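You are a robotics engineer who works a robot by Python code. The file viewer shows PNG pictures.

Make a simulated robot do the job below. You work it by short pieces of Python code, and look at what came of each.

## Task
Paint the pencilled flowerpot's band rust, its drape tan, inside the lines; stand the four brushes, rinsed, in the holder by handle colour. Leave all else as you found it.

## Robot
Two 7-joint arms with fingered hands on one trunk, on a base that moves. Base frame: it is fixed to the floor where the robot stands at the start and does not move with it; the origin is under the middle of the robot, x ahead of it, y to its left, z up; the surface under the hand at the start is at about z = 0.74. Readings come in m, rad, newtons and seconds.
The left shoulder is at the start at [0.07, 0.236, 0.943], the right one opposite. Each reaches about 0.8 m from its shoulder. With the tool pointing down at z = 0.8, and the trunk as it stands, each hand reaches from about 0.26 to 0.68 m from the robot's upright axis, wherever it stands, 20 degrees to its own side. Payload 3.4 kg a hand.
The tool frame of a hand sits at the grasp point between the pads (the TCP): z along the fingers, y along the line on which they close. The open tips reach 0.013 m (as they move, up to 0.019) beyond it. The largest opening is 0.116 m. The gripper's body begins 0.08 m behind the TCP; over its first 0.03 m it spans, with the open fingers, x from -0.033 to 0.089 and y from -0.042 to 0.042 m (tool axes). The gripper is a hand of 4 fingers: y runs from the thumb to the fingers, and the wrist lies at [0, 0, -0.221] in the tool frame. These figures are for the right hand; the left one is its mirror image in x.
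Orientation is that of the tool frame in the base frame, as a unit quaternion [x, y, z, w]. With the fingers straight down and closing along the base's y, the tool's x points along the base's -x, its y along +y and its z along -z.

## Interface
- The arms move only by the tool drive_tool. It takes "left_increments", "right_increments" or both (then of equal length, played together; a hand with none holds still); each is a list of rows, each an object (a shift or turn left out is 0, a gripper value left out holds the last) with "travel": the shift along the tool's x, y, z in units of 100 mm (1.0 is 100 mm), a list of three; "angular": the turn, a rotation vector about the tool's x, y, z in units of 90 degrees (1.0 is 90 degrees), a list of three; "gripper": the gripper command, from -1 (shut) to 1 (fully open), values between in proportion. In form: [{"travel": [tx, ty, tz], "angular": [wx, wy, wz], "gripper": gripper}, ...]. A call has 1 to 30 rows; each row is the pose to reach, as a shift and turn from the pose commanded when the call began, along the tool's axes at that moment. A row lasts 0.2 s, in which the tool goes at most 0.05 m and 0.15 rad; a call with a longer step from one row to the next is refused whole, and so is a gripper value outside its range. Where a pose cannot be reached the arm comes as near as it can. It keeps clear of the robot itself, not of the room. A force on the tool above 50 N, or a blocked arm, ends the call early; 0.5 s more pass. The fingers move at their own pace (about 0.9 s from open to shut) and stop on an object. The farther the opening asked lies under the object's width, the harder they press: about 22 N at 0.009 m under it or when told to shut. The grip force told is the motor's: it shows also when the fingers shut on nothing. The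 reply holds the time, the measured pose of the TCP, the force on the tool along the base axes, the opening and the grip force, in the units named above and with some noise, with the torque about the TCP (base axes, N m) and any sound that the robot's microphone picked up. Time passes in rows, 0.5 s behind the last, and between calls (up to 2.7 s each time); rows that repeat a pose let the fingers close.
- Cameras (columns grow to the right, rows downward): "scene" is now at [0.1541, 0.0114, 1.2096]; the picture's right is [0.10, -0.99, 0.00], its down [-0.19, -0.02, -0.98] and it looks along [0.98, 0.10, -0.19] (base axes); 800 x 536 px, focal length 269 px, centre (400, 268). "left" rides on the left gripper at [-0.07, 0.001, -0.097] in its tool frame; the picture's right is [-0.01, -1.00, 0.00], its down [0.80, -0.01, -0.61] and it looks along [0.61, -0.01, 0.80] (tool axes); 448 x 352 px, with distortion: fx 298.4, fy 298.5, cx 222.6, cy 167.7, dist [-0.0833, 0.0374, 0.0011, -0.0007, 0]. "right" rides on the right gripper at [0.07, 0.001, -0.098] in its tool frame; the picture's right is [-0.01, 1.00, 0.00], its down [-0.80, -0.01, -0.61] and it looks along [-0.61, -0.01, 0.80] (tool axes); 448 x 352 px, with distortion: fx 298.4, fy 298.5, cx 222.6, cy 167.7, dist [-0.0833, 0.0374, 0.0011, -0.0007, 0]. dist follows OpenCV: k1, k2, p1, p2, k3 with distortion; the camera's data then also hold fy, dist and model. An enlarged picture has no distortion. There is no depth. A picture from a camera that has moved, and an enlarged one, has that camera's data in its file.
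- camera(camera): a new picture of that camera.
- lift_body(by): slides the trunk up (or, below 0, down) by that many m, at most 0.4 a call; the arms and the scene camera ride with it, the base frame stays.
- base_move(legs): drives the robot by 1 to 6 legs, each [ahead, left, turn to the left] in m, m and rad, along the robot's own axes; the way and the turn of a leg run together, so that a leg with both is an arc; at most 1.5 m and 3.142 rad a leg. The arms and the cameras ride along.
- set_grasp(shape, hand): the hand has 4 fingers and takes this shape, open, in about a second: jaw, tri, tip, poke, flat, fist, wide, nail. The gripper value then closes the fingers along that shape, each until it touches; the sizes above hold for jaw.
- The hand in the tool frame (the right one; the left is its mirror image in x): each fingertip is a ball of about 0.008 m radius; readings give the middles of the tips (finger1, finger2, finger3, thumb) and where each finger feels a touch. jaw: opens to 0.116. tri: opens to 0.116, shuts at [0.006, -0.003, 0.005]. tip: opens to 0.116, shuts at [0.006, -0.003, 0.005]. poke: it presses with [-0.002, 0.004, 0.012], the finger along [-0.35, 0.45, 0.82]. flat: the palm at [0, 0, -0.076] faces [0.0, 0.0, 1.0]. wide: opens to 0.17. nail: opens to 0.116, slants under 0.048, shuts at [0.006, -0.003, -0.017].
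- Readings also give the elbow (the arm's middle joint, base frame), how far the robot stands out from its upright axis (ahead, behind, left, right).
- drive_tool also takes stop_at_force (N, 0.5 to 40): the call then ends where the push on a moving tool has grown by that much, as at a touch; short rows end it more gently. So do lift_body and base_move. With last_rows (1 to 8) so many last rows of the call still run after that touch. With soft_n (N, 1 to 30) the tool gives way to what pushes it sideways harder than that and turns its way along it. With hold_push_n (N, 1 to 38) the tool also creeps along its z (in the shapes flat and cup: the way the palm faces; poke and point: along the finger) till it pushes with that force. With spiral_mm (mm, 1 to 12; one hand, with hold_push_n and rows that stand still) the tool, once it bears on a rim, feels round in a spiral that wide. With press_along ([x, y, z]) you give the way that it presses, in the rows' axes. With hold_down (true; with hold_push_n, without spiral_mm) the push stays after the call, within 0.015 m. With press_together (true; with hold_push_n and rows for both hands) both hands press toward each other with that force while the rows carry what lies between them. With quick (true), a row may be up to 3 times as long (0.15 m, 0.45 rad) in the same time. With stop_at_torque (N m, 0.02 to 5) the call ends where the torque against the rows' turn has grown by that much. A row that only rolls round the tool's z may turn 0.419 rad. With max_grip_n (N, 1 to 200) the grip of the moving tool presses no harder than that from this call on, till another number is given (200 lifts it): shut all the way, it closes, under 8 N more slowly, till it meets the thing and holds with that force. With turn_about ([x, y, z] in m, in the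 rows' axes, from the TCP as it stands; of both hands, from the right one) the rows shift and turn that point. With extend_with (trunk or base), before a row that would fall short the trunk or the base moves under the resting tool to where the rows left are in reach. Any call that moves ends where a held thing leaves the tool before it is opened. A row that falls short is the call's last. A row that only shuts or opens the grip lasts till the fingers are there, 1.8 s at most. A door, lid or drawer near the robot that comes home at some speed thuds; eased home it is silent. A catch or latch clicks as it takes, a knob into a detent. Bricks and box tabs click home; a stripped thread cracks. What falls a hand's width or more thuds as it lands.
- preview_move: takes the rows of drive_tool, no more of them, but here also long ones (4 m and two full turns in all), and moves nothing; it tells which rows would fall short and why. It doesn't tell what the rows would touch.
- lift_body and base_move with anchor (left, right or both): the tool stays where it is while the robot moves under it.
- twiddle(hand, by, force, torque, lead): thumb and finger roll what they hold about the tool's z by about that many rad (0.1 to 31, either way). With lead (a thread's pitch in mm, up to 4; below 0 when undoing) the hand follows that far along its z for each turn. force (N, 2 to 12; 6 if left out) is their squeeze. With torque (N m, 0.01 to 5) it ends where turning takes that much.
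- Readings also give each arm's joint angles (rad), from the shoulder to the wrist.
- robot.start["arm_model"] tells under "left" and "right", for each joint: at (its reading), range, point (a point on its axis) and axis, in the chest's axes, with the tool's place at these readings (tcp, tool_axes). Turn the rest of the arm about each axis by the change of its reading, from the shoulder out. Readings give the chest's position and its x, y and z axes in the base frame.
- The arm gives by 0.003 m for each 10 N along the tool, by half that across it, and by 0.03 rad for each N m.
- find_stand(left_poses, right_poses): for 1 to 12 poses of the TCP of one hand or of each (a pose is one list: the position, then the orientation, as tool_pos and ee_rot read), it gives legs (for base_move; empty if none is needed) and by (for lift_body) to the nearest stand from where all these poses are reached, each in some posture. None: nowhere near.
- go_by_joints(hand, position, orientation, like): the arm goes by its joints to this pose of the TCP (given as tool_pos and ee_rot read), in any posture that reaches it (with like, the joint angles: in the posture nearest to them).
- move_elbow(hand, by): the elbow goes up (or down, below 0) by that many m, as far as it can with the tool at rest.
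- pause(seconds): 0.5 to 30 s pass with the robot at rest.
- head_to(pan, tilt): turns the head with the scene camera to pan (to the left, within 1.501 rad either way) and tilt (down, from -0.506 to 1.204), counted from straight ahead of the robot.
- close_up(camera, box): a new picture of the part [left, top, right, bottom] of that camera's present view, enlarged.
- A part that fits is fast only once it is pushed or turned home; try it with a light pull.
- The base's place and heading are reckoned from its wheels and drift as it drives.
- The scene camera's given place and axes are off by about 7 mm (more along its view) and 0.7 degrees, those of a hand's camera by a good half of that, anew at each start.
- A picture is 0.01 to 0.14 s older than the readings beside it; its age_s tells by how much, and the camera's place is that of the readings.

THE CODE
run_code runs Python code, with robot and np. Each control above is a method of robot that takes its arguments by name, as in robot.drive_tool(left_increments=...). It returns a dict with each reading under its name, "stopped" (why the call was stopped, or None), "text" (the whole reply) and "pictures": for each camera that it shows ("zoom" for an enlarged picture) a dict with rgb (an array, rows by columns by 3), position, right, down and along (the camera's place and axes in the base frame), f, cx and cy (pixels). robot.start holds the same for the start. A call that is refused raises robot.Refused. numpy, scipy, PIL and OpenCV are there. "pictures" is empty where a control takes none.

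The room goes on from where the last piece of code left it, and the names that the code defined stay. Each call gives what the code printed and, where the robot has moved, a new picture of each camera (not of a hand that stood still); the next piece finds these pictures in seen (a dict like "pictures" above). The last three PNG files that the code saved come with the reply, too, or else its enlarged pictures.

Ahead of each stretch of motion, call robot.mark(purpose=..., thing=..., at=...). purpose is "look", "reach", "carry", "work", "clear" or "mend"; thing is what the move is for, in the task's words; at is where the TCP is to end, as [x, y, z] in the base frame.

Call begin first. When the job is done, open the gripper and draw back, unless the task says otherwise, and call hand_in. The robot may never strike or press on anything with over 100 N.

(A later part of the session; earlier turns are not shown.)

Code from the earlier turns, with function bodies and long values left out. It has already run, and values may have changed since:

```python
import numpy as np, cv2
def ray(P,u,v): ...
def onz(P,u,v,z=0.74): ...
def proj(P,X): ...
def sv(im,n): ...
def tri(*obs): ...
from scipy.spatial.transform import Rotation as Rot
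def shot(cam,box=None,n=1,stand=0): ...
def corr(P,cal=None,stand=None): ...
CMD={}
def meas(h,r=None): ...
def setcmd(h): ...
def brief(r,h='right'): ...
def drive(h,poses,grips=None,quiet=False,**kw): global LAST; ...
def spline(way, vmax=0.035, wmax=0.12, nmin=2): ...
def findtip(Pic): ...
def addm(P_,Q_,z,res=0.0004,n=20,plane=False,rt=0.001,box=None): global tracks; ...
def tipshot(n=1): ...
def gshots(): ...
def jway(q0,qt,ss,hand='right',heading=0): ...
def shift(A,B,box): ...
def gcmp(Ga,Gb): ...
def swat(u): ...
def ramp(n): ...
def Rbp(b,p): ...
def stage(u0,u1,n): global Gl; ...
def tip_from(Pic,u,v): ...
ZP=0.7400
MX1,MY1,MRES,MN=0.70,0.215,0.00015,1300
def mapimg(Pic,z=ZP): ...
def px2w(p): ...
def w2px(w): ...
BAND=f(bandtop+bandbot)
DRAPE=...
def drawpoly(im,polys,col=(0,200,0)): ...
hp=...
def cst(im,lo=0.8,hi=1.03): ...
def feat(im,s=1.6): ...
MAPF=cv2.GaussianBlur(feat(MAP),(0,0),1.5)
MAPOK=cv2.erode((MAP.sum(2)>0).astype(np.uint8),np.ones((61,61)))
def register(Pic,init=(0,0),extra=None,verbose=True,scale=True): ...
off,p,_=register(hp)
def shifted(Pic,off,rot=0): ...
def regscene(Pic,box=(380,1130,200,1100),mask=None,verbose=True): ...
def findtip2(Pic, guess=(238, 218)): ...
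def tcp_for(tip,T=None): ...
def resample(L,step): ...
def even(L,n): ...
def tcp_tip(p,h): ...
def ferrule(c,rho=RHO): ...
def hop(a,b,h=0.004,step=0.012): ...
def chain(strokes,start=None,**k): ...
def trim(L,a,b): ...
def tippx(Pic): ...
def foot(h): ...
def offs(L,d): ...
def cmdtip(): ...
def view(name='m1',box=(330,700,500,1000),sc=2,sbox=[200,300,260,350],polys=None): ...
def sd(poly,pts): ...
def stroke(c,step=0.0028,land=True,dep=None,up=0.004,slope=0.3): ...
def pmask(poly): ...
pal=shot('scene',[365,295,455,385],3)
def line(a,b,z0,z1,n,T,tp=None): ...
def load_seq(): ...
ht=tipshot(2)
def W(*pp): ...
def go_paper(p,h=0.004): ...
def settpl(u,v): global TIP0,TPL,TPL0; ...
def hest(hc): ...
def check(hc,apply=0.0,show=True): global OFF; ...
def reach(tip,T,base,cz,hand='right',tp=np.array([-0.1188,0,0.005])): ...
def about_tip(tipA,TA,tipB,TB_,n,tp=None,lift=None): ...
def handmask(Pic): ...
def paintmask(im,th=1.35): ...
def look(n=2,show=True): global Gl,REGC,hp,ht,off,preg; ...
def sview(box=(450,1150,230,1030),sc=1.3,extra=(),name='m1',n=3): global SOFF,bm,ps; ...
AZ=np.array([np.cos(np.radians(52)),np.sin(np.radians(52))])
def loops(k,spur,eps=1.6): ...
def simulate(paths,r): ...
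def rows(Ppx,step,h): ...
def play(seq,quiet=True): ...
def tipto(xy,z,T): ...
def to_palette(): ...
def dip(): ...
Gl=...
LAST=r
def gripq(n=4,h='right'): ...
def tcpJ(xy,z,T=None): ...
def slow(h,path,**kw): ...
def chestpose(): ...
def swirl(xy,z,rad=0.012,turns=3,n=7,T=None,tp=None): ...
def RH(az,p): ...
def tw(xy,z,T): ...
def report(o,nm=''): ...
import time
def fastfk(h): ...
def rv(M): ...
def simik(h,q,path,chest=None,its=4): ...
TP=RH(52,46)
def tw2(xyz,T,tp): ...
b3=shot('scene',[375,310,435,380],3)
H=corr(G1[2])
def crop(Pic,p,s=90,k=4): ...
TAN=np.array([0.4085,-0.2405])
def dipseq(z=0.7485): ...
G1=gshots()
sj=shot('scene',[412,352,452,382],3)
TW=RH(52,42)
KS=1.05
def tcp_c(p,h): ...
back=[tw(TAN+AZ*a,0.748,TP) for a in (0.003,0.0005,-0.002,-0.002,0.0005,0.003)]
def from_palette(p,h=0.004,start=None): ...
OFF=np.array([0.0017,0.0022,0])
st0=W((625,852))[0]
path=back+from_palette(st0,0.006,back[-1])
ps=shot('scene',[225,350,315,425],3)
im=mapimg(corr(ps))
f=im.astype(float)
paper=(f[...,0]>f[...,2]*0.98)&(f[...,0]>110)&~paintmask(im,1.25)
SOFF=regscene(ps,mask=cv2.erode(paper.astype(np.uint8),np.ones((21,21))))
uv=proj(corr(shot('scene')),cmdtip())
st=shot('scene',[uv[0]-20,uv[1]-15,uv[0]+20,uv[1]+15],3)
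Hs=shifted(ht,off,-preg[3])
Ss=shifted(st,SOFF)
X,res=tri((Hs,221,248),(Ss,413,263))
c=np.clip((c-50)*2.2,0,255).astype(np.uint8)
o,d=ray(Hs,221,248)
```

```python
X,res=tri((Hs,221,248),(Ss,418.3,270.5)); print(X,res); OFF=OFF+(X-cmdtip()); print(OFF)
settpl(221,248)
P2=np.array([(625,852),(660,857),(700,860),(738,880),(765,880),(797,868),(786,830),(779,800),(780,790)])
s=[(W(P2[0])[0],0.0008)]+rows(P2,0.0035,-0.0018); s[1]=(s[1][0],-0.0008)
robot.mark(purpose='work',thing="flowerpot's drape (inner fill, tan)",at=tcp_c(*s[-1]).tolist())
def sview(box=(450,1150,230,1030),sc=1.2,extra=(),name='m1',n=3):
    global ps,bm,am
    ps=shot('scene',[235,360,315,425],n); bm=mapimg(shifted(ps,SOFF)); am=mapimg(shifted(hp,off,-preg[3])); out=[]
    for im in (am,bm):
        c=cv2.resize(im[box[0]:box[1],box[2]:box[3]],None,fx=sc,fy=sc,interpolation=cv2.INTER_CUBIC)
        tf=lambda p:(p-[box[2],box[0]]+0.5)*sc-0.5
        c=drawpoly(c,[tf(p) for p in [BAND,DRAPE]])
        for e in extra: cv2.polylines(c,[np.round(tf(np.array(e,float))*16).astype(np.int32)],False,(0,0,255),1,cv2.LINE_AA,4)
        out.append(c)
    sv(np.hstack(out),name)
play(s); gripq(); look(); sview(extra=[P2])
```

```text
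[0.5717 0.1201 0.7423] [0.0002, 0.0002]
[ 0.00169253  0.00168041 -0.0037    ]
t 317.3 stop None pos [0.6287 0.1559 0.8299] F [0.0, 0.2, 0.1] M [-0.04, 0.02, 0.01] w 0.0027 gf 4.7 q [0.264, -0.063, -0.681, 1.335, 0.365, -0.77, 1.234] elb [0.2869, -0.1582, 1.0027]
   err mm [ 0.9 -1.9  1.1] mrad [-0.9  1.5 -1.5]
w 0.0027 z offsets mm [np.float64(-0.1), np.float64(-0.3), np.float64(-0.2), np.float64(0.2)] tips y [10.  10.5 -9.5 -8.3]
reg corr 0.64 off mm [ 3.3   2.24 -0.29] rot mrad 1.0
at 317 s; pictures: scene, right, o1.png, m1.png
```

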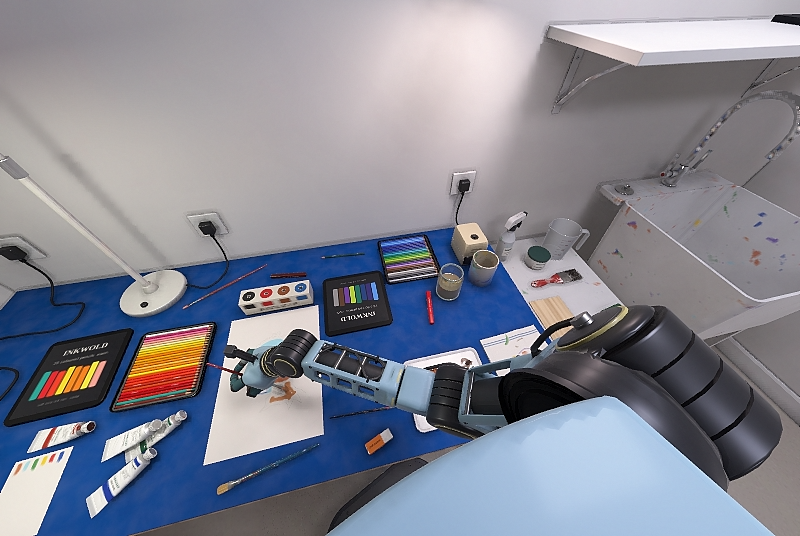

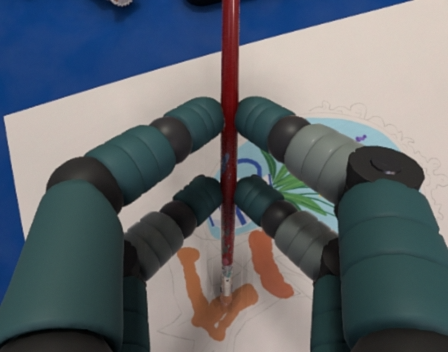

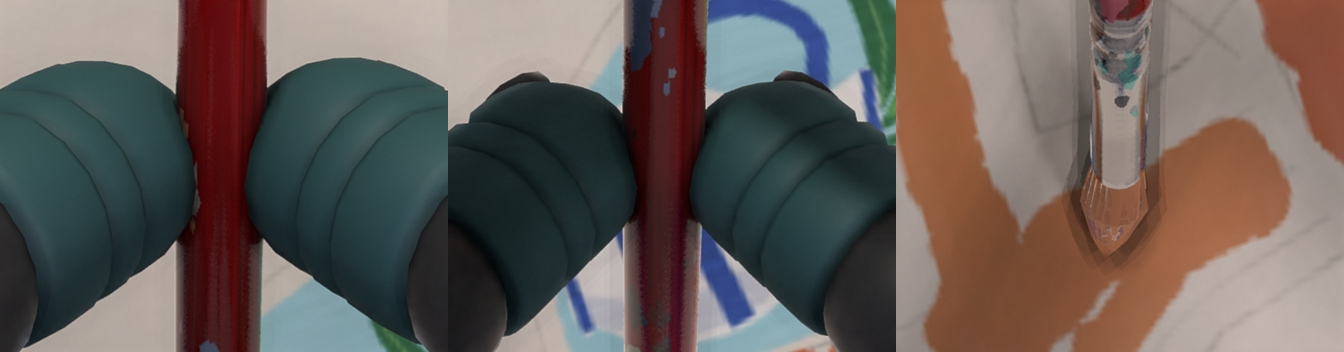

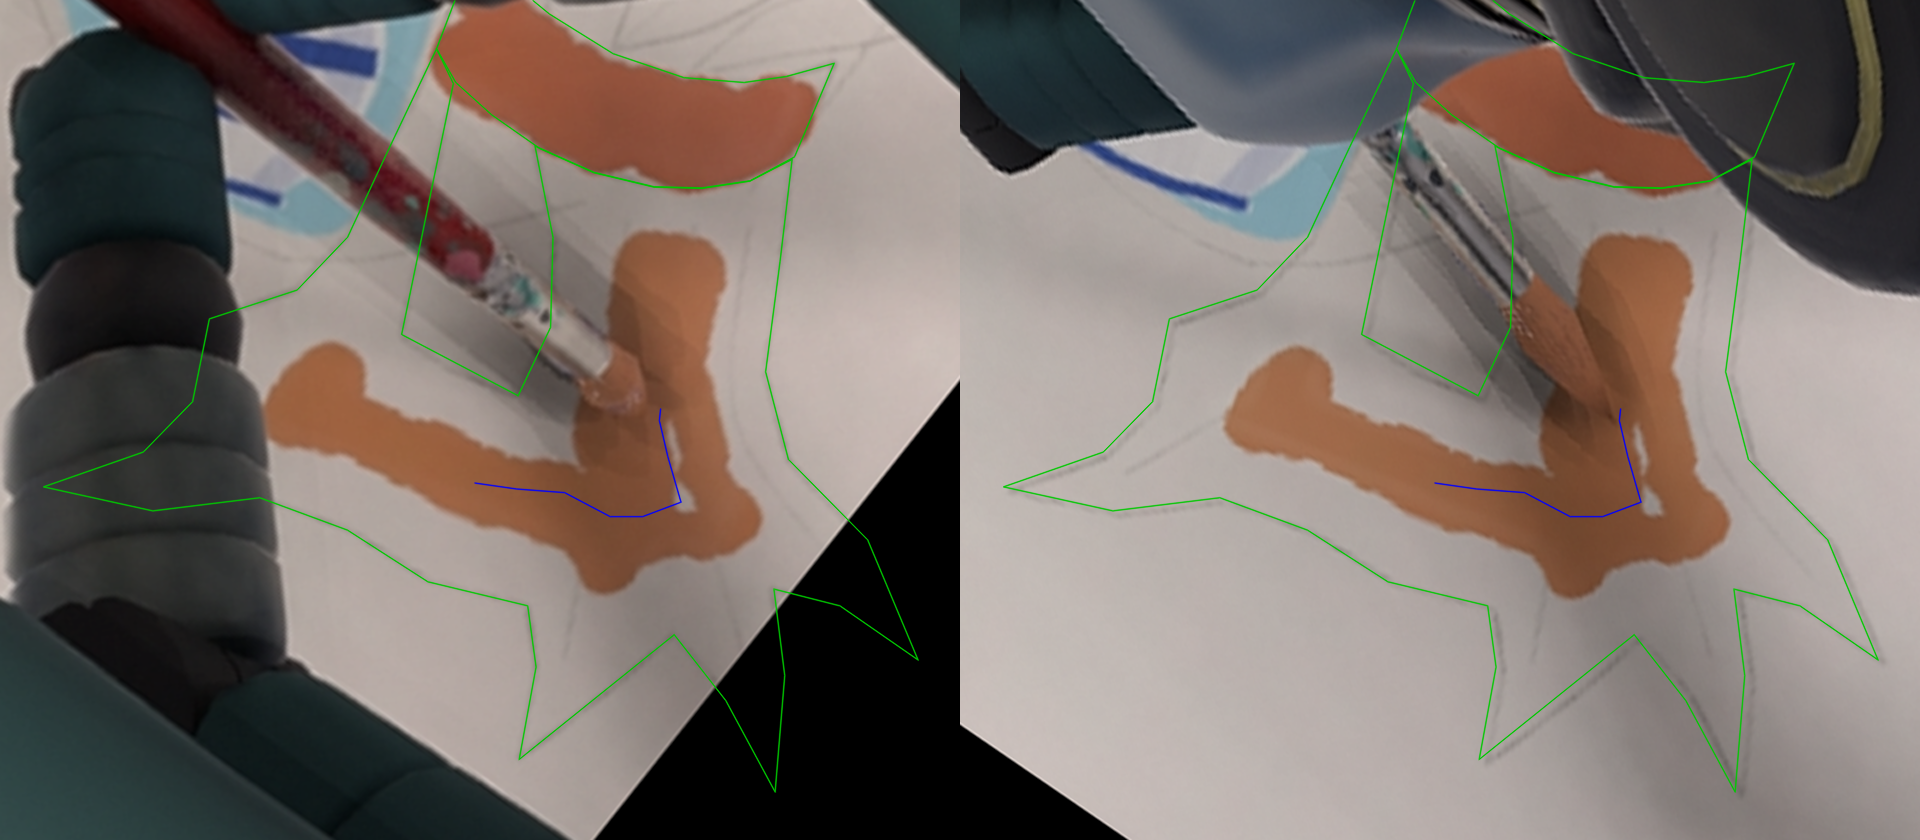

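```python
L7=loops(6.8,1.3); a7=L7[0]; print([(i,tuple(p.round().astype(int))) for i,p in enumerate(a7)])
```

```text
[(0, (np.int64(885), np.int64(896))), (1, (np.int64(913), np.int64(912))), (2, (np.int64(885), np.int64(896))), (3, (np.int64(853), np.int64(863))), (4, (np.int64(844), np.int64(849))), (5, (np.int64(822), np.int64(765))), (6, (np.int64(836), np.int64(649))), (7, (np.int64(846), np.int64(639))), (8, (np.int64(836), np.int64(649))), (9, (np.int64(821), np.int64(652))), (10, (np.int64(769), np.int64(651))), (11, (np.int64(736), np.int64(643))), (12, (np.int64(725), np.int64(632))), (13, (np.int64(736), np.int64(643))), (14, (np.int64(734), np.int64(728))), (15, (np.int64(732), np.int64(737))), (16, (np.int64(702), np.int64(800))), (17, (np.int64(692), np.int64(812))), (18, (np.int64(678), np.int64(821))), (19, (np.int64(666), np.int64(824))), (20, (np.int64(642), np.int64(821))), (21, (np.int64(540), np.int64(767))), (22, (np.int64(531), np.int64(759))), (23, (np.int64(522), np.int64(745))), (24, (np.int64(519), np.int64(733))), (25, (np.int64(521), np.int64(711))), (26, (np.int64(536), np.int64(683))), (27, (np.int64(521), np.int64(711))), (28, (np.int64(500), np.int64(731))), (29, (np.int64(443), np.int64(750))), (30, (np.int64(433), np.int64(800))), (31, (np.int64(417), np.int64(822))), (32, (np.int64(392), np.int64(834))), (33, (np.int64(417), np.int64(822))), (34, (np.int64(452), np.int64(819))), (35, (np.int64(467), np.int64(823))), (36, (np.int64(546), np.int64(854))), (37, (np.int64(604), np.int64(892))), (38, (np.int64(681), np.int64(910))), (39, (np.int64(692), np.int64(915))), (40, (np.int64(703), np.int64(924))), (41, (np.int64(712), np.int64(938))), (42, (np.int64(719), np.int64(978))), (43, (np.int64(712), np.int64(994))), (44, (np.int64(719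), np.int64(978))), (45, (np.int64(765), np.int64(941))), (46, (np.int64(781), np.int64(934))), (47, (np.int64(796), np.int64(933))), (48, (np.int64(808), np.int64(936))), (49, (np.int64(822), np.int64(945))), (50, (np.int64(830), np.int64(954))), (51, (np.int64(843), np.int64(985))), (52, (np.int64(830), np.int64(954))), (53, (np.int64(830), np.int64(931))), (54, (np.int64(835), np.int64(918))), (55, (np.int64(841), np.int64(910))), (56, (np.int64(861), np.int64(897))), (57, (np.int64(870), np.int64(895)))]
at 317 s; pictures: none, as the robot has not moved
```

```python
P3=np.vstack([[(780,790),(795,815),(803,868),(845,895),(880,897),(905,908)],a7[[3,4,5]],[(839,645)],a7[[9,10]],[(732,639)],a7[14:26],a7[[26,28,29]]])
s=rows(P3,0.0032,-0.0026); print(len(s),np.linalg.norm(np.diff(P3,axis=0),axis=1).sum()*0.15)
robot.mark(purpose='work',thing="flowerpot's drape (second loop, tan)",at=tcp_c(*s[-1]).tolist())
def sreg():
    global SOFF
    p_=shot('scene',[225,350,315,425],2); im=mapimg(corr(p_)); f=im.astype(float)
    paper=(f[...,0]>f[...,2]*0.98)&(f[...,0]>105)&~paintmask(im,1.25)
    SOFF=regscene(p_,mask=cv2.erode(paper.astype(np.uint8),np.ones((17,17))))
play(s); gripq(); look(); sreg(); sview(extra=[P3])
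```

```text
57 174.91529637225622
t 330.3 stop None pos [0.6351 0.2087 0.8307] F [-0.5, -0.4, -0.6] M [0.0, 0.0, 0.0] w 0.0016 gf 4.0 q [0.435, -0.127, -0.867, 1.124, 0.34, -0.672, 1.447] elb [0.323, -0.1437, 1.0265]
   err mm [ 0.8 -0.3  2.7] mrad [-2.6  0.7 -2.3]
w 0.0016 z offsets mm [np.float64(-0.5), np.float64(0.1), np.float64(0.3), np.float64(0.2)] tips y [ 9.8 11.3 -9.4 -9.1]
reg corr 0.77 off mm [ 2.04  3.08 -0.2 ] rot mrad -1.0
scene reg corr 0.72 [-0.13  1.95  0.  ]
at 330 s; pictures: scene, right, o1.png, m1.png
```

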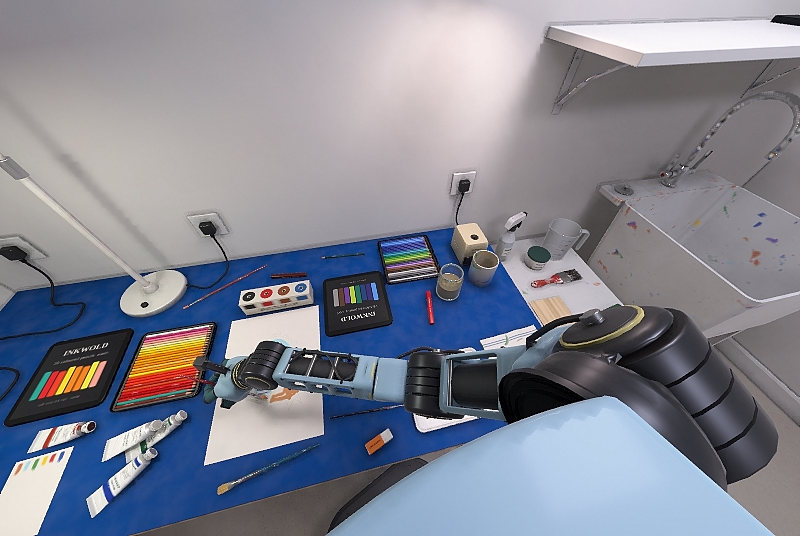

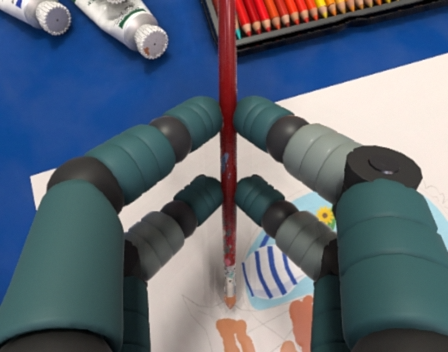

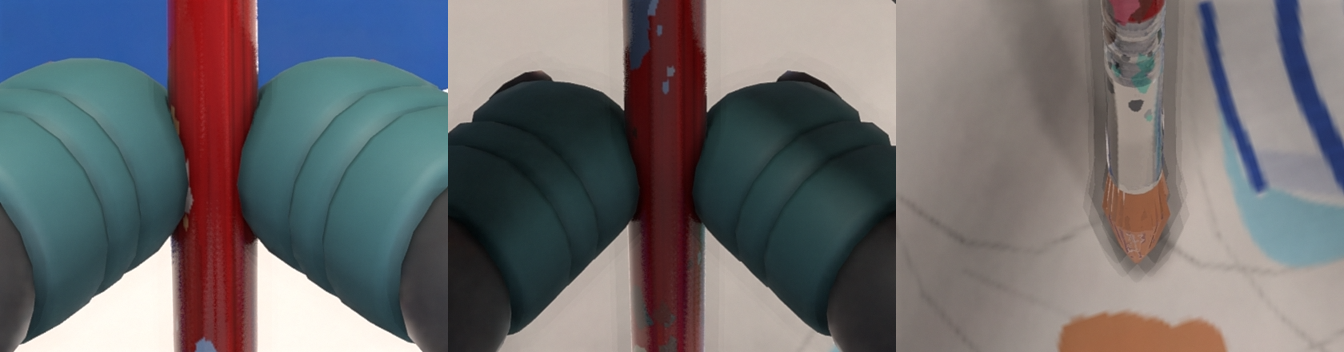

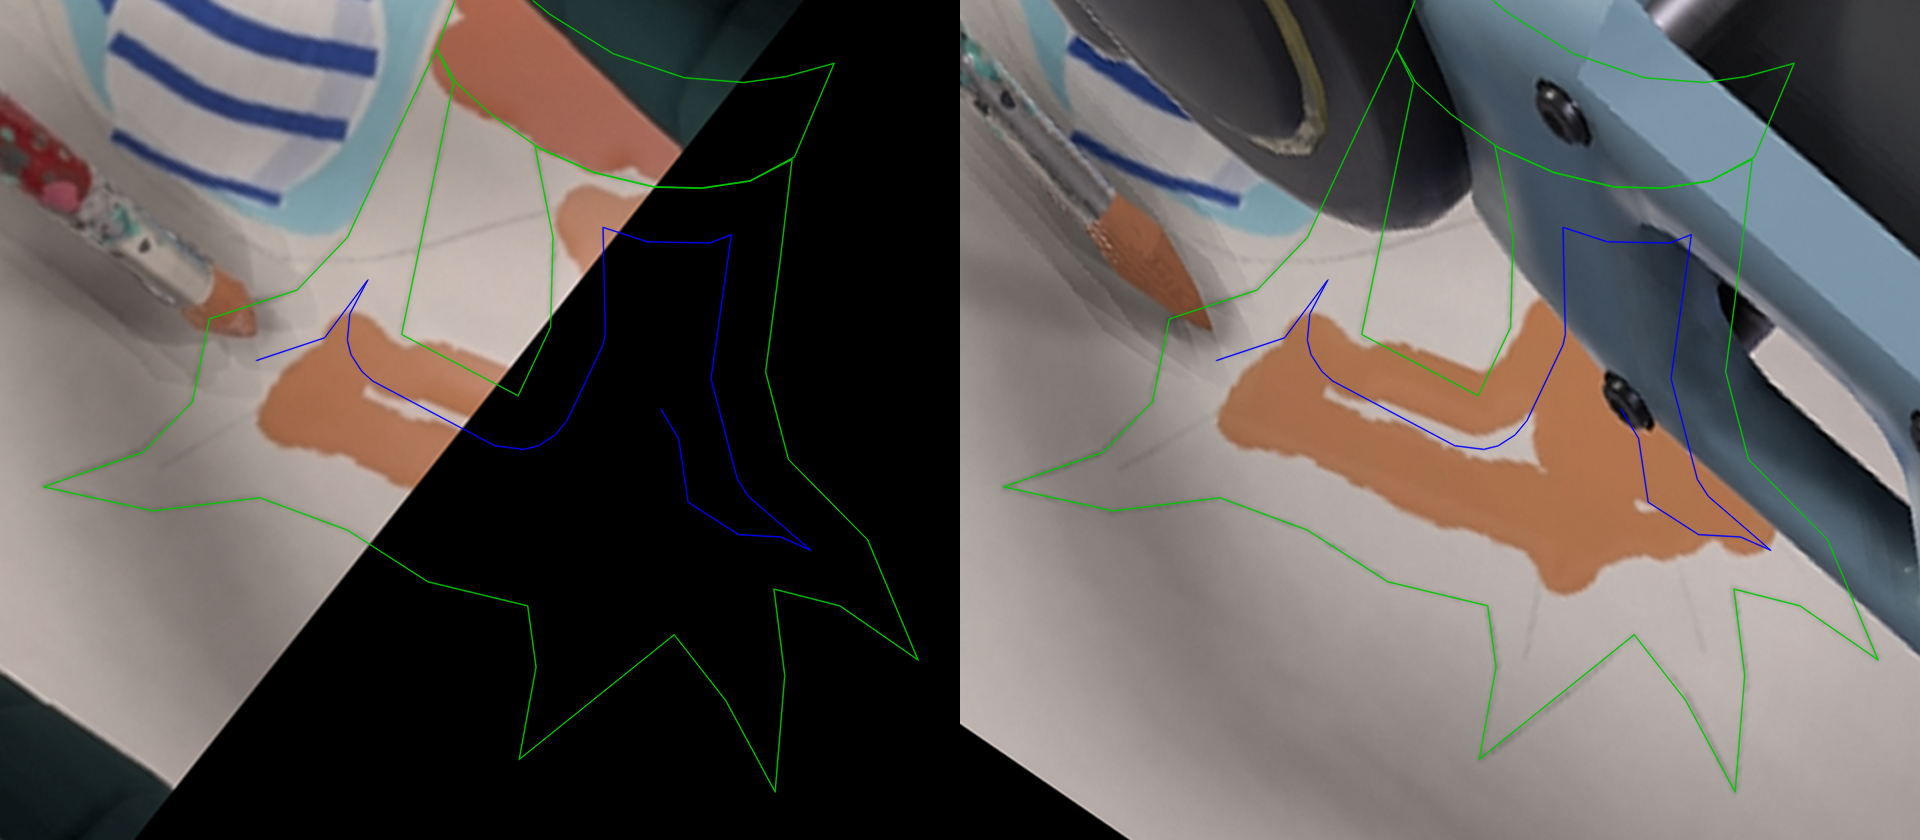

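```python
P0,T0=CMD['right']
robot.mark(purpose='reach',thing='a closer stand for the drape edges and the holder',at=(P0+[0,0,0.014]).tolist())
r=drive('right',[(P0+[0,0,z],T0) for z in (0.003,0.008,0.012,0.014)]); keep=CMD['right']
r=robot.base_move(legs=[[0.03,0.06,0]],anchor='right'); LAST=r; brief(r,'right')
r=robot.lift_body(by=-0.06,anchor='right'); LAST=r; brief(r,'right'); setcmd('right'); setcmd('left'); print(CMD['right'][0]-keep[0],r['robot x, y, heading']); gripq()
TBOX=[180,250,276,325]
look(); tq=shot('right',TBOX,2); sv(cv2.resize(tq['rgb'],None,fx=3,fy=3,interpolation=cv2.INTER_CUBIC),'o2')
```

```text
t 331.6 stop None pos [0.6345 0.2082 0.8415] F [0.8, -0.6, 0.5] M [-0.01, -0.01, 0.01] w 0.0016 gf 4.0 q [0.428, -0.117, -0.86, 1.18, 0.33, -0.716, 1.459] elb [0.3232, -0.1408, 1.0246]
   err mm [ 0.2 -0.8 -0.5] mrad [-1.3  0.4  0.9]
t 333.8 stop None pos [0.6347 0.2121 0.8422] F [0.3, 0.0, -0.3] M [0.02, -0.01, 0.0] w 0.0016 gf 4.2 q [0.288, 0.101, -0.85, 1.503, 0.361, -0.784, 1.463] elb [0.3186, -0.1383, 1.005]
t 335.6 stop None pos [0.6351 0.2124 0.8422] F [-1.0, 0.7, 1.1] M [0.02, 0.0, 0.0] w 0.0016 gf 4.6 q [0.318, 0.112, -0.827, 1.67, 0.356, -0.963, 1.515] elb [0.3266, -0.1412, 0.9509]
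[0.00077471 0.00343043 0.00022607] [0.1547, 0.1013, -0.002]
w 0.0016 z offsets mm [np.float64(-0.2), np.float64(-0.5), np.float64(0.9), np.float64(0.0)] tips y [ 9.8 11.3 -9.4 -9.1]
reg corr 0.76 off mm [0.71 3.26 0.42] rot mrad 0.4
at 336 s; pictures: scene, right, left, o1.png, o2.png
```

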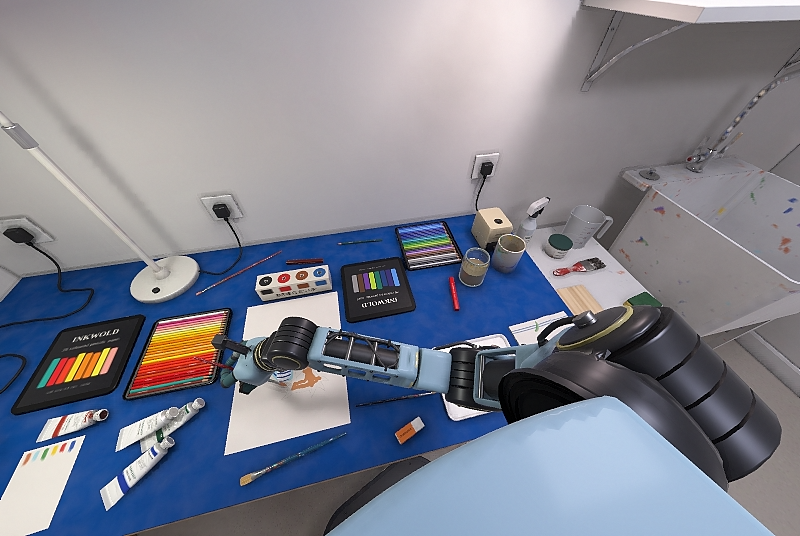

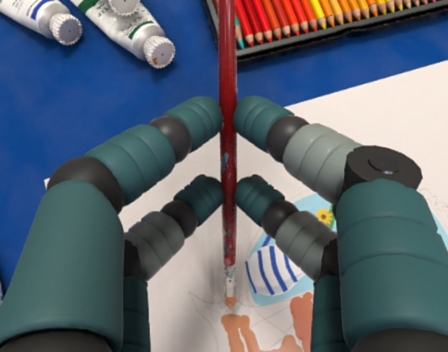

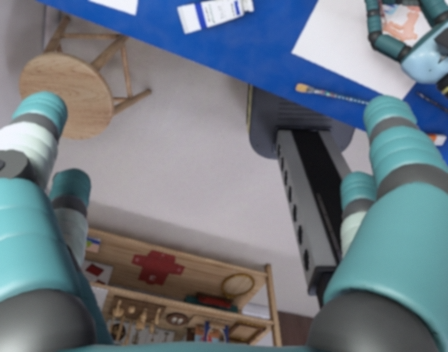

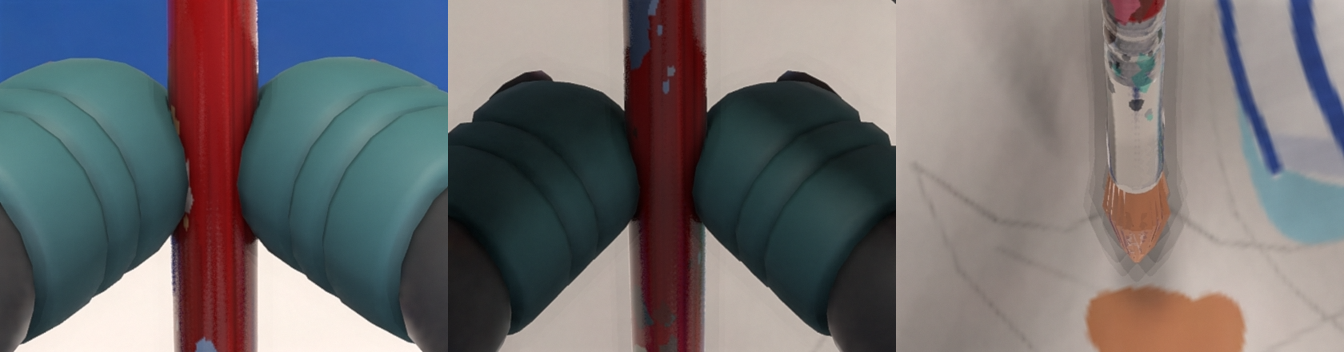

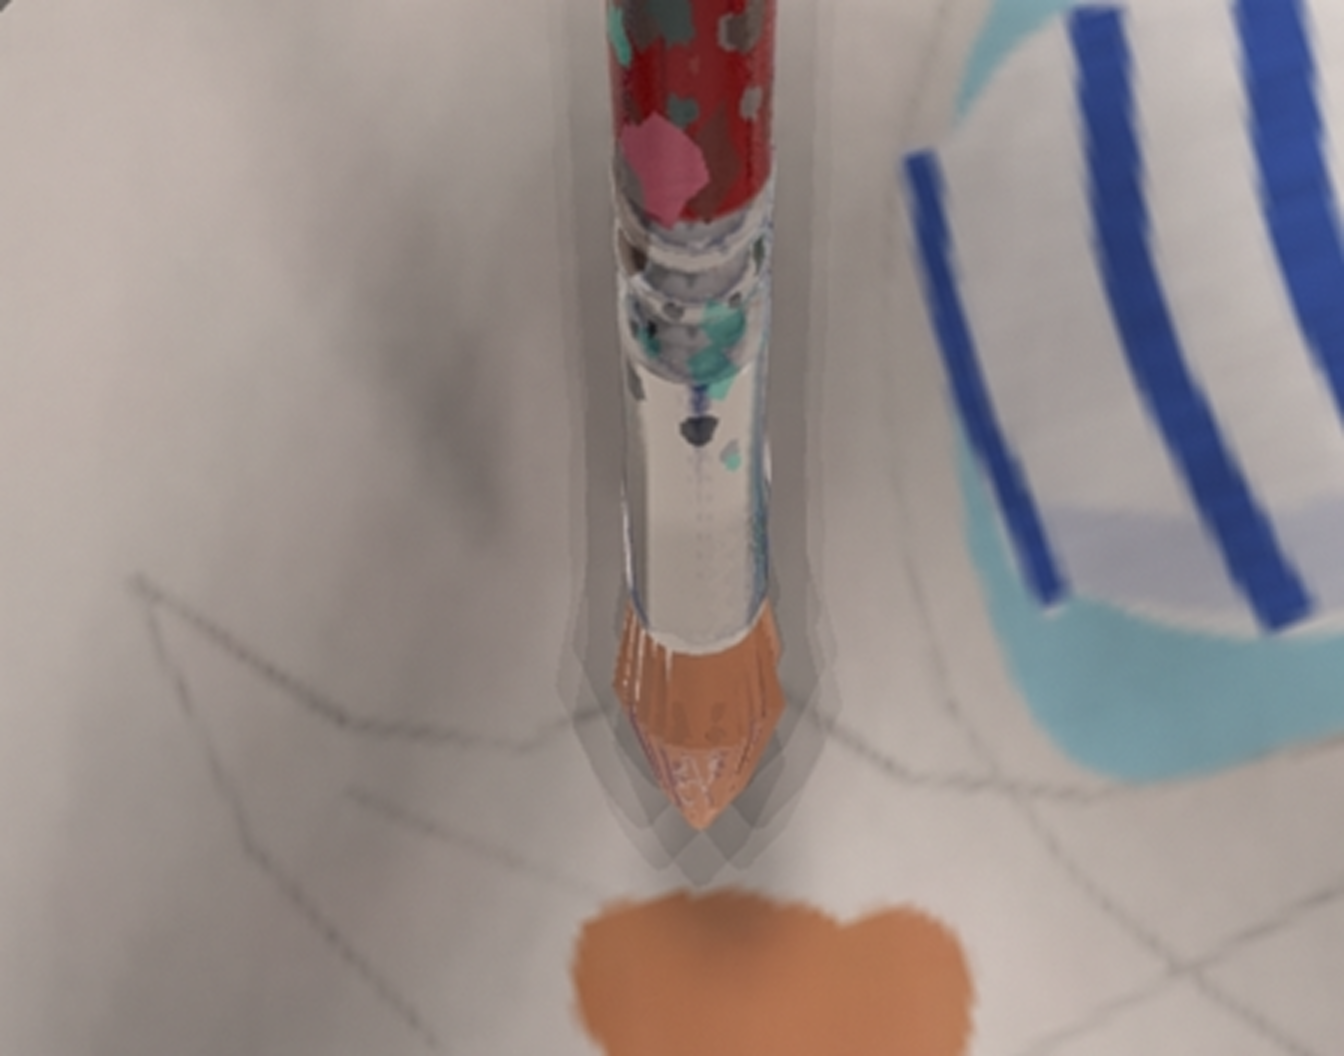

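```python
from scipy.ndimage import map_coordinates
def chroma(im):
    f=im.astype(np.float32); s=f.sum(2)+30; return np.dstack([(f[...,0]-f[...,1])/s*3,(f[...,1]-f[...,2])/s*3,np.log(s)*0.25]).astype(np.float32)
RT=chroma(tq['rgb'])[12:150,211:253]; RT0=np.array([211.,12.]); FREE=np.array([233.3,276.3]); BELLY=np.array([[204.7,228.],[262.,235.]])
def track(Pic):
    c=chroma(Pic['rgb']); pad=cv2.copyMakeBorder(c,30,0,0,0,cv2.BORDER_REPLICATE)
    r=cv2.matchTemplate(pad[:230,170:295],RT,cv2.TM_CCOEFF_NORMED); _,mx,_,(x,y)=cv2.minMaxLoc(r)
    def sub(a,b,c_): return 0.5*(a-c_)/(a-2*b+c_)
    fx=sub(*r[y,x-1:x+2]) if 0<x<r.shape[1]-1 else 0; fy=sub(*r[y-1:y+2,x]) if 0<y<r.shape[0]-1 else 0
    sh=(np.array([x+170+fx,y-30+fy])-RT0); free=FREE+1.25*sh; bel=BELLY+1.18*sh
    R=cv2.GaussianBlur(np.log(Pic['rgb'][...,0].astype(np.float32)+5),(0,0),0.7)
    du,dv=np.meshgrid(np.arange(-28,28.1,1),np.arange(-10,50.1,1)); D=np.c_[du.ravel(),dv.ravel()]; sc=np.zeros(len(D)); t=np.linspace(0.15,0.97,18)
    for k,sg_ in ((0,1),(1,-1)):
        a=bel[k]+0.38*D; b_=free+D; e=b_-a; n=sg_*np.c_[e[:,1],-e[:,0]]/np.linalg.norm(e,axis=1)[:,None]
        p=a[:,None]+e[:,None]*t[None,:,None]
        g=map_coordinates(R,(p+1.8*n[:,None]).reshape(-1,2).T[::-1],order=1)-map_coordinates(R,(p-1.8*n[:,None]).reshape(-1,2).T[::-1],order=1)
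        sc+=np.clip(g.reshape(len(D),-1),-0.12,0.2).mean(1)
    j=np.argmax(sc); return dict(free=free,tip=free+D[j],bend=D[j],score=sc[j],match=mx,shift=sh)
# reference map with the band as painted
LOG=[]
def sense(n=2):
    global hp,tq,off,preg,REGC,TK
    hp=shot('right',[86,130,368,352],n); tq=shot('right',TBOX,n)
    pm=cv2.dilate(paintmask(mapimg(corr(hp))).astype(np.uint8),np.ones((17,17)))
    off,preg,REGC=register(hp,init=(-off[1]/MRES,-off[0]/MRES),extra=(pm==0).astype(np.uint8),verbose=False)
    TK=track(tq); C=shifted(tq,off,-preg[3]); TK['C']=C; TK['dep']=TK['bend'][1]/9.2*0.001
    TK['xy']=onz(C,*TK['tip'],ZP)[:2]; TK['off']=off.copy(); TK['corr']=REGC
    im=tq['rgb'][170:352,150:320].copy()
    cv2.drawMarker(im,tuple(np.round(TK['tip']-[150,170]).astype(int).tolist()),(0,255,0),cv2.MARKER_CROSS,7,1); cv2.circle(im,tuple(np.round(TK['free']-[150,170]).astype(int).tolist()),1,(0,0,255),-1)
    pts=np.array([proj(C,np.r_[px2w(p),ZP]) for p in DRAPE])-[150,170]; cv2.polylines(im,[np.round(pts*16).astype(np.int32)],True,(0,220,255),1,cv2.LINE_AA,4)
    TK['crop']=im; return TK
def montage(items,name='o1',k=1.5,cols=7):
    t=[cv2.resize(i['crop'],None,fx=k,fy=k) for i in items][-cols*4:]
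    while len(t)%cols: t.append(np.zeros_like(t[0]))
    sv(np.vstack([np.hstack(t[i:i+cols]) for i in range(0,len(t),cols)]),name)
t0=time.time(); k=sense(); print(time.time()-t0,{a:b for a,b in k.items() if a not in('C','crop')})
ps=shot('scene',[240,345,330,420],3); im=mapimg(corr(ps)); f=im.astype(float); paper=(f[...,0]>f[...,2]*0.98)&(f[...,0]>105)&~paintmask(im,1.25)
SOFF=regscene(ps,mask=cv2.erode(paper.astype(np.uint8),np.ones((17,17))))
uv=proj(corr(shot('scene')),cmdtip()); st=shot('scene',[uv[0]-20,uv[1]-15,uv[0]+20,uv[1]+15],3); sv(st['rgb'],'s1'); montage([k],k=3,cols=1)
```

```text
8.869265079498291 {'free': array([233.32447128, 276.31169443]), 'tip': array([234.32447128, 280.31169443]), 'bend': array([1., 4.]), 'score': np.float64(0.2841346487402916), 'match': 0.9993568062782288, 'shift': array([0.01957703, 0.00935555]), 'dep': np.float64(0.00043478260869565224), 'xy': array([0.58662984, 0.14750463]), 'off': array([0.00071467, 0.00325558, 0.00042497]), 'corr': np.float64(0.7580544761281962)}
scene reg corr 0.75 [-0.7   1.91  0.  ]
at 336 s; pictures: s1.png, o1.png
```

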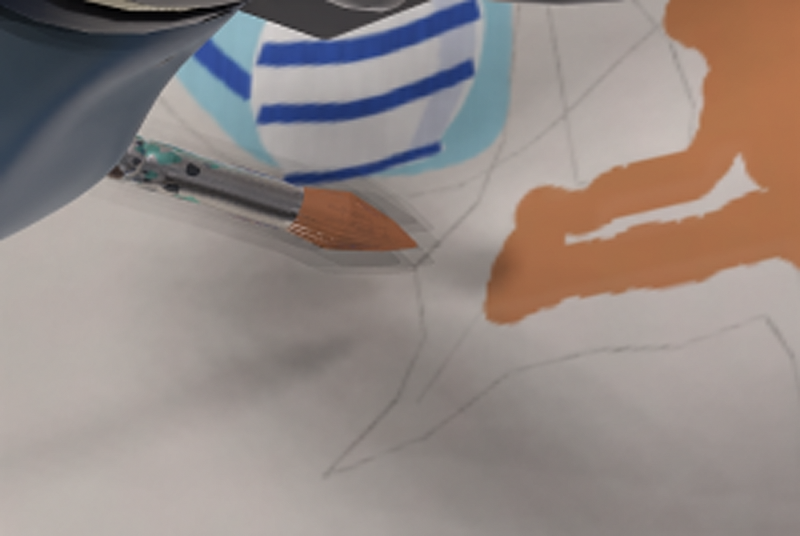

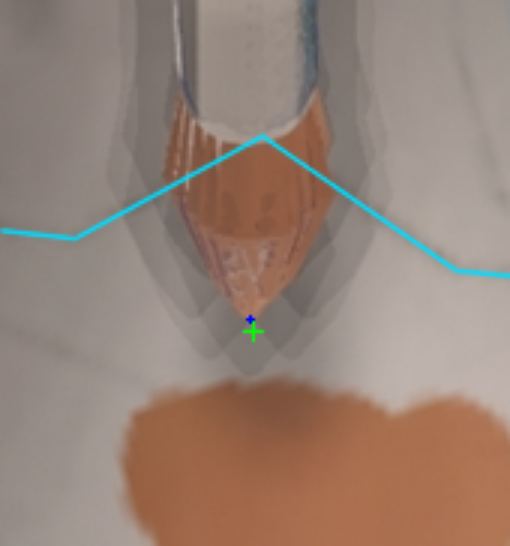

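```python
X,res=tri((TK['C'],233.3,276.3),(shifted(st,SOFF),419,247)); print(X,res,cmdtip())
CMD['right']=(CMD['right'][0],CMD['right'][1])
Pm,Tm=meas('right'); tipT=Tm.T@(X-np.r_[off[:2],0]-Pm); OFF=np.r_[off[:2],0]; print(tipT,OFF,Rot.from_matrix(Tm@TW.T).as_rotvec())
from scipy.optimize import minimize
def mapcrop(Pic):
    return mapimg(Pic)
def register(Pic,init=(0,0),extra=None,verbose=True,im=None):
    C=corr(Pic); im=mapimg(C) if im is None else im; Q=dict(C); Q['rgb']=np.dstack([handmask(Pic).astype(np.uint8)*255]*3)
    m=(mapimg(Q)[...,0]>200).astype(np.uint8); m=cv2.erode(m,np.ones((25,25)))&MAPOK
    if extra is not None: m&=extra
    Fh=cv2.GaussianBlur(feat(im),(0,0),1.5)
    ys,xs=np.where(m>0); k=np.random.RandomState(0).permutation(len(ys))[:30000]; ys=ys[k];xs=xs[k]; a=Fh[ys,xs]; a=(a-a.mean())/a.std()
    c0=w2px(np.array(C['position'][:2])); X=xs-c0[0];Y=ys-c0[1]; MF=MAPF.astype(np.float32)
    def cost(p):
        x=c0[0]+(1+p[2])*X-p[3]*Y+p[0]; y=c0[1]+(1+p[2])*Y+p[3]*X+p[1]
        b=cv2.remap(MF,x.astype(np.float32)[None],y.astype(np.float32)[None],cv2.INTER_LINEAR)[0]; return -float(a@(b-b.mean()))/len(a)/(b.std()+1e-9)
    best=min(((cost([dx,dy,0,0]),dx,dy) for dx in np.arange(-24,25,4)+init[0] for dy in np.arange(-24,25,4)+init[1]))
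    g=lambda x:[x[0],x[1],x[2]*0.002,x[3]*0.002]; x0=np.array([best[1],best[2],0,0])
    s=minimize(lambda x:cost(g(x))+2e-4*(x[2]**2/4+x[3]**2),x0,method='Nelder-Mead',options=dict(xatol=0.1,fatol=2e-4,initial_simplex=x0+np.vstack([np.zeros(4),2*np.eye(4)])))
    p=g(s.x); off=np.array([-p[1]*MRES,-p[0]*MRES,p[2]*(C['position'][2]-ZP)])
    if verbose: print('reg corr %.2f off mm'%-s.fun,(off*1000).round(2),'rot mrad %.1f'%(p[3]*1000))
    return off,p,-s.fun
t0=time.time(); hp=shot('right',[86,130,368,352],2); print('shots',time.time()-t0); t0=time.time(); im=mapimg(corr(hp)); print('map',time.time()-t0); t0=time.time()
register(hp,init=(-off[1]/MRES,-off[0]/MRES),extra=(cv2.dilate(paintmask(im).astype(np.uint8),np.ones((17,17)))==0).astype(np.uint8),im=im); print('reg',time.time()-t0); t0=time.time(); track(tq); print('track',time.time()-t0)
```

```text
[0.5887 0.1511 0.7526] [0.0002, 0.0002] [0.58946293 0.15350129 0.75162607]
[-0.12002885  0.0027956   0.00079721] [0.00071467 0.00325558 0.        ] [-0.00093325  0.0015323  -0.00152047]
shots 0.9609150886535645
map 2.967072010040283
reg corr 0.76 off mm [0.72 3.25 0.37] rot mrad 0.6
reg 0.6936385631561279
track 0.04373002052307129
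at 336 s; pictures: 897_zoom.png, 898_zoom.png
```

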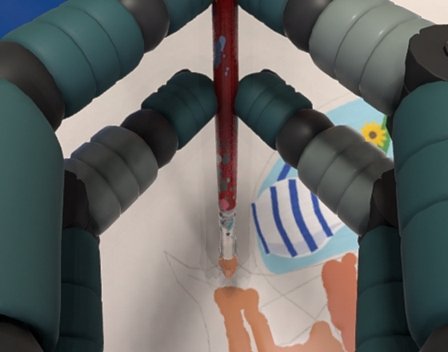

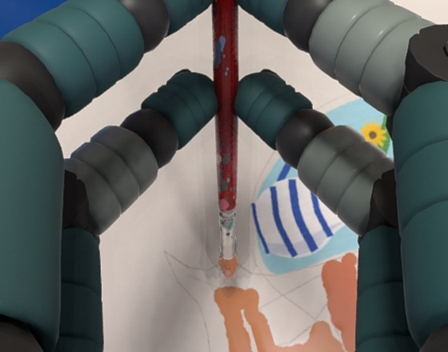

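```python
_mi=mapimg
def mapimg(Pic,z=ZP):
    if Pic.get('dist') is not None: return _mi(Pic,z)
    c=np.array([[0,0],[MN,0],[MN,MN],[0,MN]],float)*0.4+390; d=np.array([proj(Pic,np.r_[px2w(p),z]) for p in c])
    return cv2.warpPerspective(Pic['rgb'],cv2.getPerspectiveTransform(c.astype(np.float32),d.astype(np.float32)),(MN,MN),flags=cv2.INTER_CUBIC|cv2.WARP_INVERSE_MAP)
print('same map',np.abs(mapimg(corr(hp))[500:900,400:700].astype(float)-im[500:900,400:700]).mean())
def sense(n=2):
    global hp,hp2,tq,off,preg,REGC,TK,am
    hp=shot('right',[86,130,368,352],n); hp2=shot('right',[145,222,311,352],n); tq=shot('right',TBOX,n)
    a=mapimg(corr(hp)); b=mapimg(corr(hp2)); w=cv2.GaussianBlur(cv2.erode((b.max(2)>0).astype(np.float32),np.ones((41,41))),(0,0),8)[...,None]
    ok=w[...,0]>0.9; gain=a[ok].mean(0)/b[ok].mean(0); im=np.clip(a*(1-w)+b*gain*w,0,255).astype(np.uint8)
    pm=cv2.dilate(paintmask(im).astype(np.uint8),np.ones((17,17)))
    off,preg,REGC=register(hp,init=(-off[1]/MRES,-off[0]/MRES),extra=(pm==0).astype(np.uint8),verbose=False,im=im)
    TK=track(tq); TK['tip']=TK['tip']-[1,4]; TK['bend']=TK['bend']-[1,4]
    C=shifted(tq,off,-preg[3]); TK['C']=C; TK['dep']=TK['bend'][1]/9.2*0.001
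    TK['xy']=onz(C,*TK['tip'],ZP)[:2]; TK['off']=off.copy(); TK['corr']=REGC; TK['err']=meas('right')[0]-CMD['right'][0]; TK['cmd']=CMD['right'][0].copy()
    im=tq['rgb'][170:352,150:320].copy()
    cv2.drawMarker(im,tuple(np.round(TK['tip']-[150,170]).astype(int).tolist()),(0,255,0),cv2.MARKER_CROSS,7,1)
    pts=np.array([proj(C,np.r_[px2w(p),ZP]) for p in DRAPE])-[150,170]
    for p,q in zip(pts,np.roll(pts,-1,0)):
        for s_ in np.linspace(0,1,max(2,int(np.linalg.norm(q-p)/10))): cv2.circle(im,tuple(np.round(p+(q-p)*s_).astype(int).tolist()),0,(0,255,255),-1)
    TK['crop']=im; return TK
ASPH=0.0008
def logline(k,w=None):
    e='' if w is None else 'e %s'%((k['xy']+ASPH*AZ-w)*1000).round(1)
    print(w2px(k['xy']+ASPH*AZ).round(),e,'dep %.1f'%(k['dep']*1000),'bend',k['bend'].round(),'sh',k['shift'].round(),'sc %.2f m %.2f c %.2f'%(k['score'],k['match'],k['corr']),'off',(k['off']*1000).round(1),'err',(k['err']*1000).round(1),'z %.4f'%k['cmd'][2])
def step(w,dt=0.0011,rowlen=0.003,g=0.8):
    P0,T0=CMD['right']; d=TK['dep']; 
    dz=np.clip((dt-d)*g if d>0.00025 else dt*g+0.0003,-0.002,0.0015)
    dxy=(w-ASPH*AZ)-TK['xy']+AZ*KS*min(dz,dt*g)
    n=max(1,int(np.ceil(np.linalg.norm(dxy)/rowlen)))
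    base=dxy-AZ*KS*min(dz,dt*g); seq=[]
    for i in range(1,n+1):
        zf=min(1,i/min(n,2)); seq.append((P0+np.r_[base*i/n+AZ*KS*min(dz,dt*g)*zf,-dz*zf],T0))
    r=drive('right',seq,quiet=True)
    if r['stopped']: print('STOPPED',r['stopped']); return None
    k=sense(); k['w']=w; LOG.append(k); logline(k,w); return k
def good(k): return k is not None and k['score']>0.07 and k['match']>0.55 and k['corr']>0.3
def follow(Ppx,seg=0.008,maxerr=0.0035,**kw):
    for w,_ in rows(np.array(Ppx,float),seg,0):
        k=step(w,**kw)
        if not good(k) or np.linalg.norm(k['xy']+ASPH*AZ-w)>maxerr: print('halt'); return False
    return True
def land(p,h=-0.0008,via=None):
    Pe=tcp_c(p,0.003); way=[CMD['right']]+(via or [])+[(Pe,TW)]
    path=spline(way,vmax=0.012)+[(tcp_c(p,0.0008),TW),(tcp_c(p,h),TW)]
    r=drive('right',path,quiet=True); k=sense(); k['w']=p; LOG.append(k); logline(k,p); return k
robot.mark(purpose='work',thing="flowerpot's drape (second loop, tan)",at=tcp_c(W((604,892))[0],-0.001).tolist())
n0=len(LOG); land(W((480,745))[0]); PT=[(480,745),(447,755),(433,800),(408,826),(452,819),(500,836)]
follow(PT); gripq(); montage(LOG[n0:])
def sview(box=(450,1150,230,1030),sc=1.2,extra=(),name='m1',n=3,pts=()):
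    global ps,bm,am
    ps=shot('scene',[250,350,335,420],n); bm=mapimg(shifted(ps,SOFF)); am=mapimg(shifted(hp,off,-preg[3])); out=[]
    b=mapimg(shifted(hp2,off,-preg[3])); m=cv2.erode((b.max(2)>0).astype(np.uint8),np.ones((5,5)))>0; am[m]=b[m]
    for im in (am,bm):
        c=cv2.resize(im[box[0]:box[1],box[2]:box[3]],None,fx=sc,fy=sc,interpolation=cv2.INTER_CUBIC)
        tf=lambda p:(p-[box[2],box[0]]+0.5)*sc-0.5
        c=drawpoly(c,[tf(p) for p in [BAND,DRAPE]])
        for e in extra: cv2.polylines(c,[np.round(tf(np.array(e,float))*16).astype(np.int32)],False,(0,0,255),1,cv2.LINE_AA,4)
        for k in pts: cv2.circle(c,tuple(np.round(tf(w2px(k['xy']+ASPH*AZ))).astype(int).tolist()),2,(255,255,0),-1)
        out.append(c)
    sv(np.hstack(out),name)
sview(box=(650,950,280,700),sc=2,extra=[PT],pts=LOG[n0:])
```

```text
same map 6.38888888888889e-05
[485. 751.] e [-0.9 -0.8] dep 0.3 bend [-1.  3.] sh [-0.  2.] sc 0.28 m 0.99 c 0.71 off [ 2.6  3.3 -1.2] err [-0.5 -3.1 -0.9] z 0.8289
[450. 746.] e [ 1.4 -0.4] dep 0.5 bend [6. 5.] sh [1. 3.] sc 0.27 m 0.99 c 0.74 off [ 2.2  2.6 -0.3] err [-0.7 -3.3 -0.8] z 0.8283
[420. 780.] e [2.2 2.1] dep -0.5 bend [13. -5.] sh [-0.  2.] sc 0.21 m 0.99 c 0.70 off [ 1.9  3.3 -0.7] err [-0.5 -1.2  0.2] z 0.8279
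[403. 805.] e [3.2 0.8] dep -1.5 bend [ 27. -14.] sh [1. 7.] sc 0.13 m 0.99 c 0.63 off [ 1.4  2.6 -0.3] err [ 0.3 -1.2 -1.1] z 0.8267
[450. 824.] e [-0.6  0.8] dep -1.5 bend [ 27. -14.] sh [-1.  9.] sc 0.12 m 0.98 c 0.61 off [1.3 3.6 0.3] err [-0.5 -0.7 -0.8] z 0.8255
[506. 880.] e [-6.6 -0.8] dep 2.8 bend [-8. 26.] sh [-1.  8.] sc 0.06 m 0.98 c 0.60 off [1.8 3.4 0.4] err [-1.4 -0.6  1.2] z 0.8243
halt
w 0.0015 z offsets mm [np.float64(0.0), np.float64(0.1), np.float64(-0.4), np.float64(-0.6)] tips y [ 9.8 10.4 -9.  -9.1]
at 343 s; pictures: scene, right, o1.png, m1.png
```

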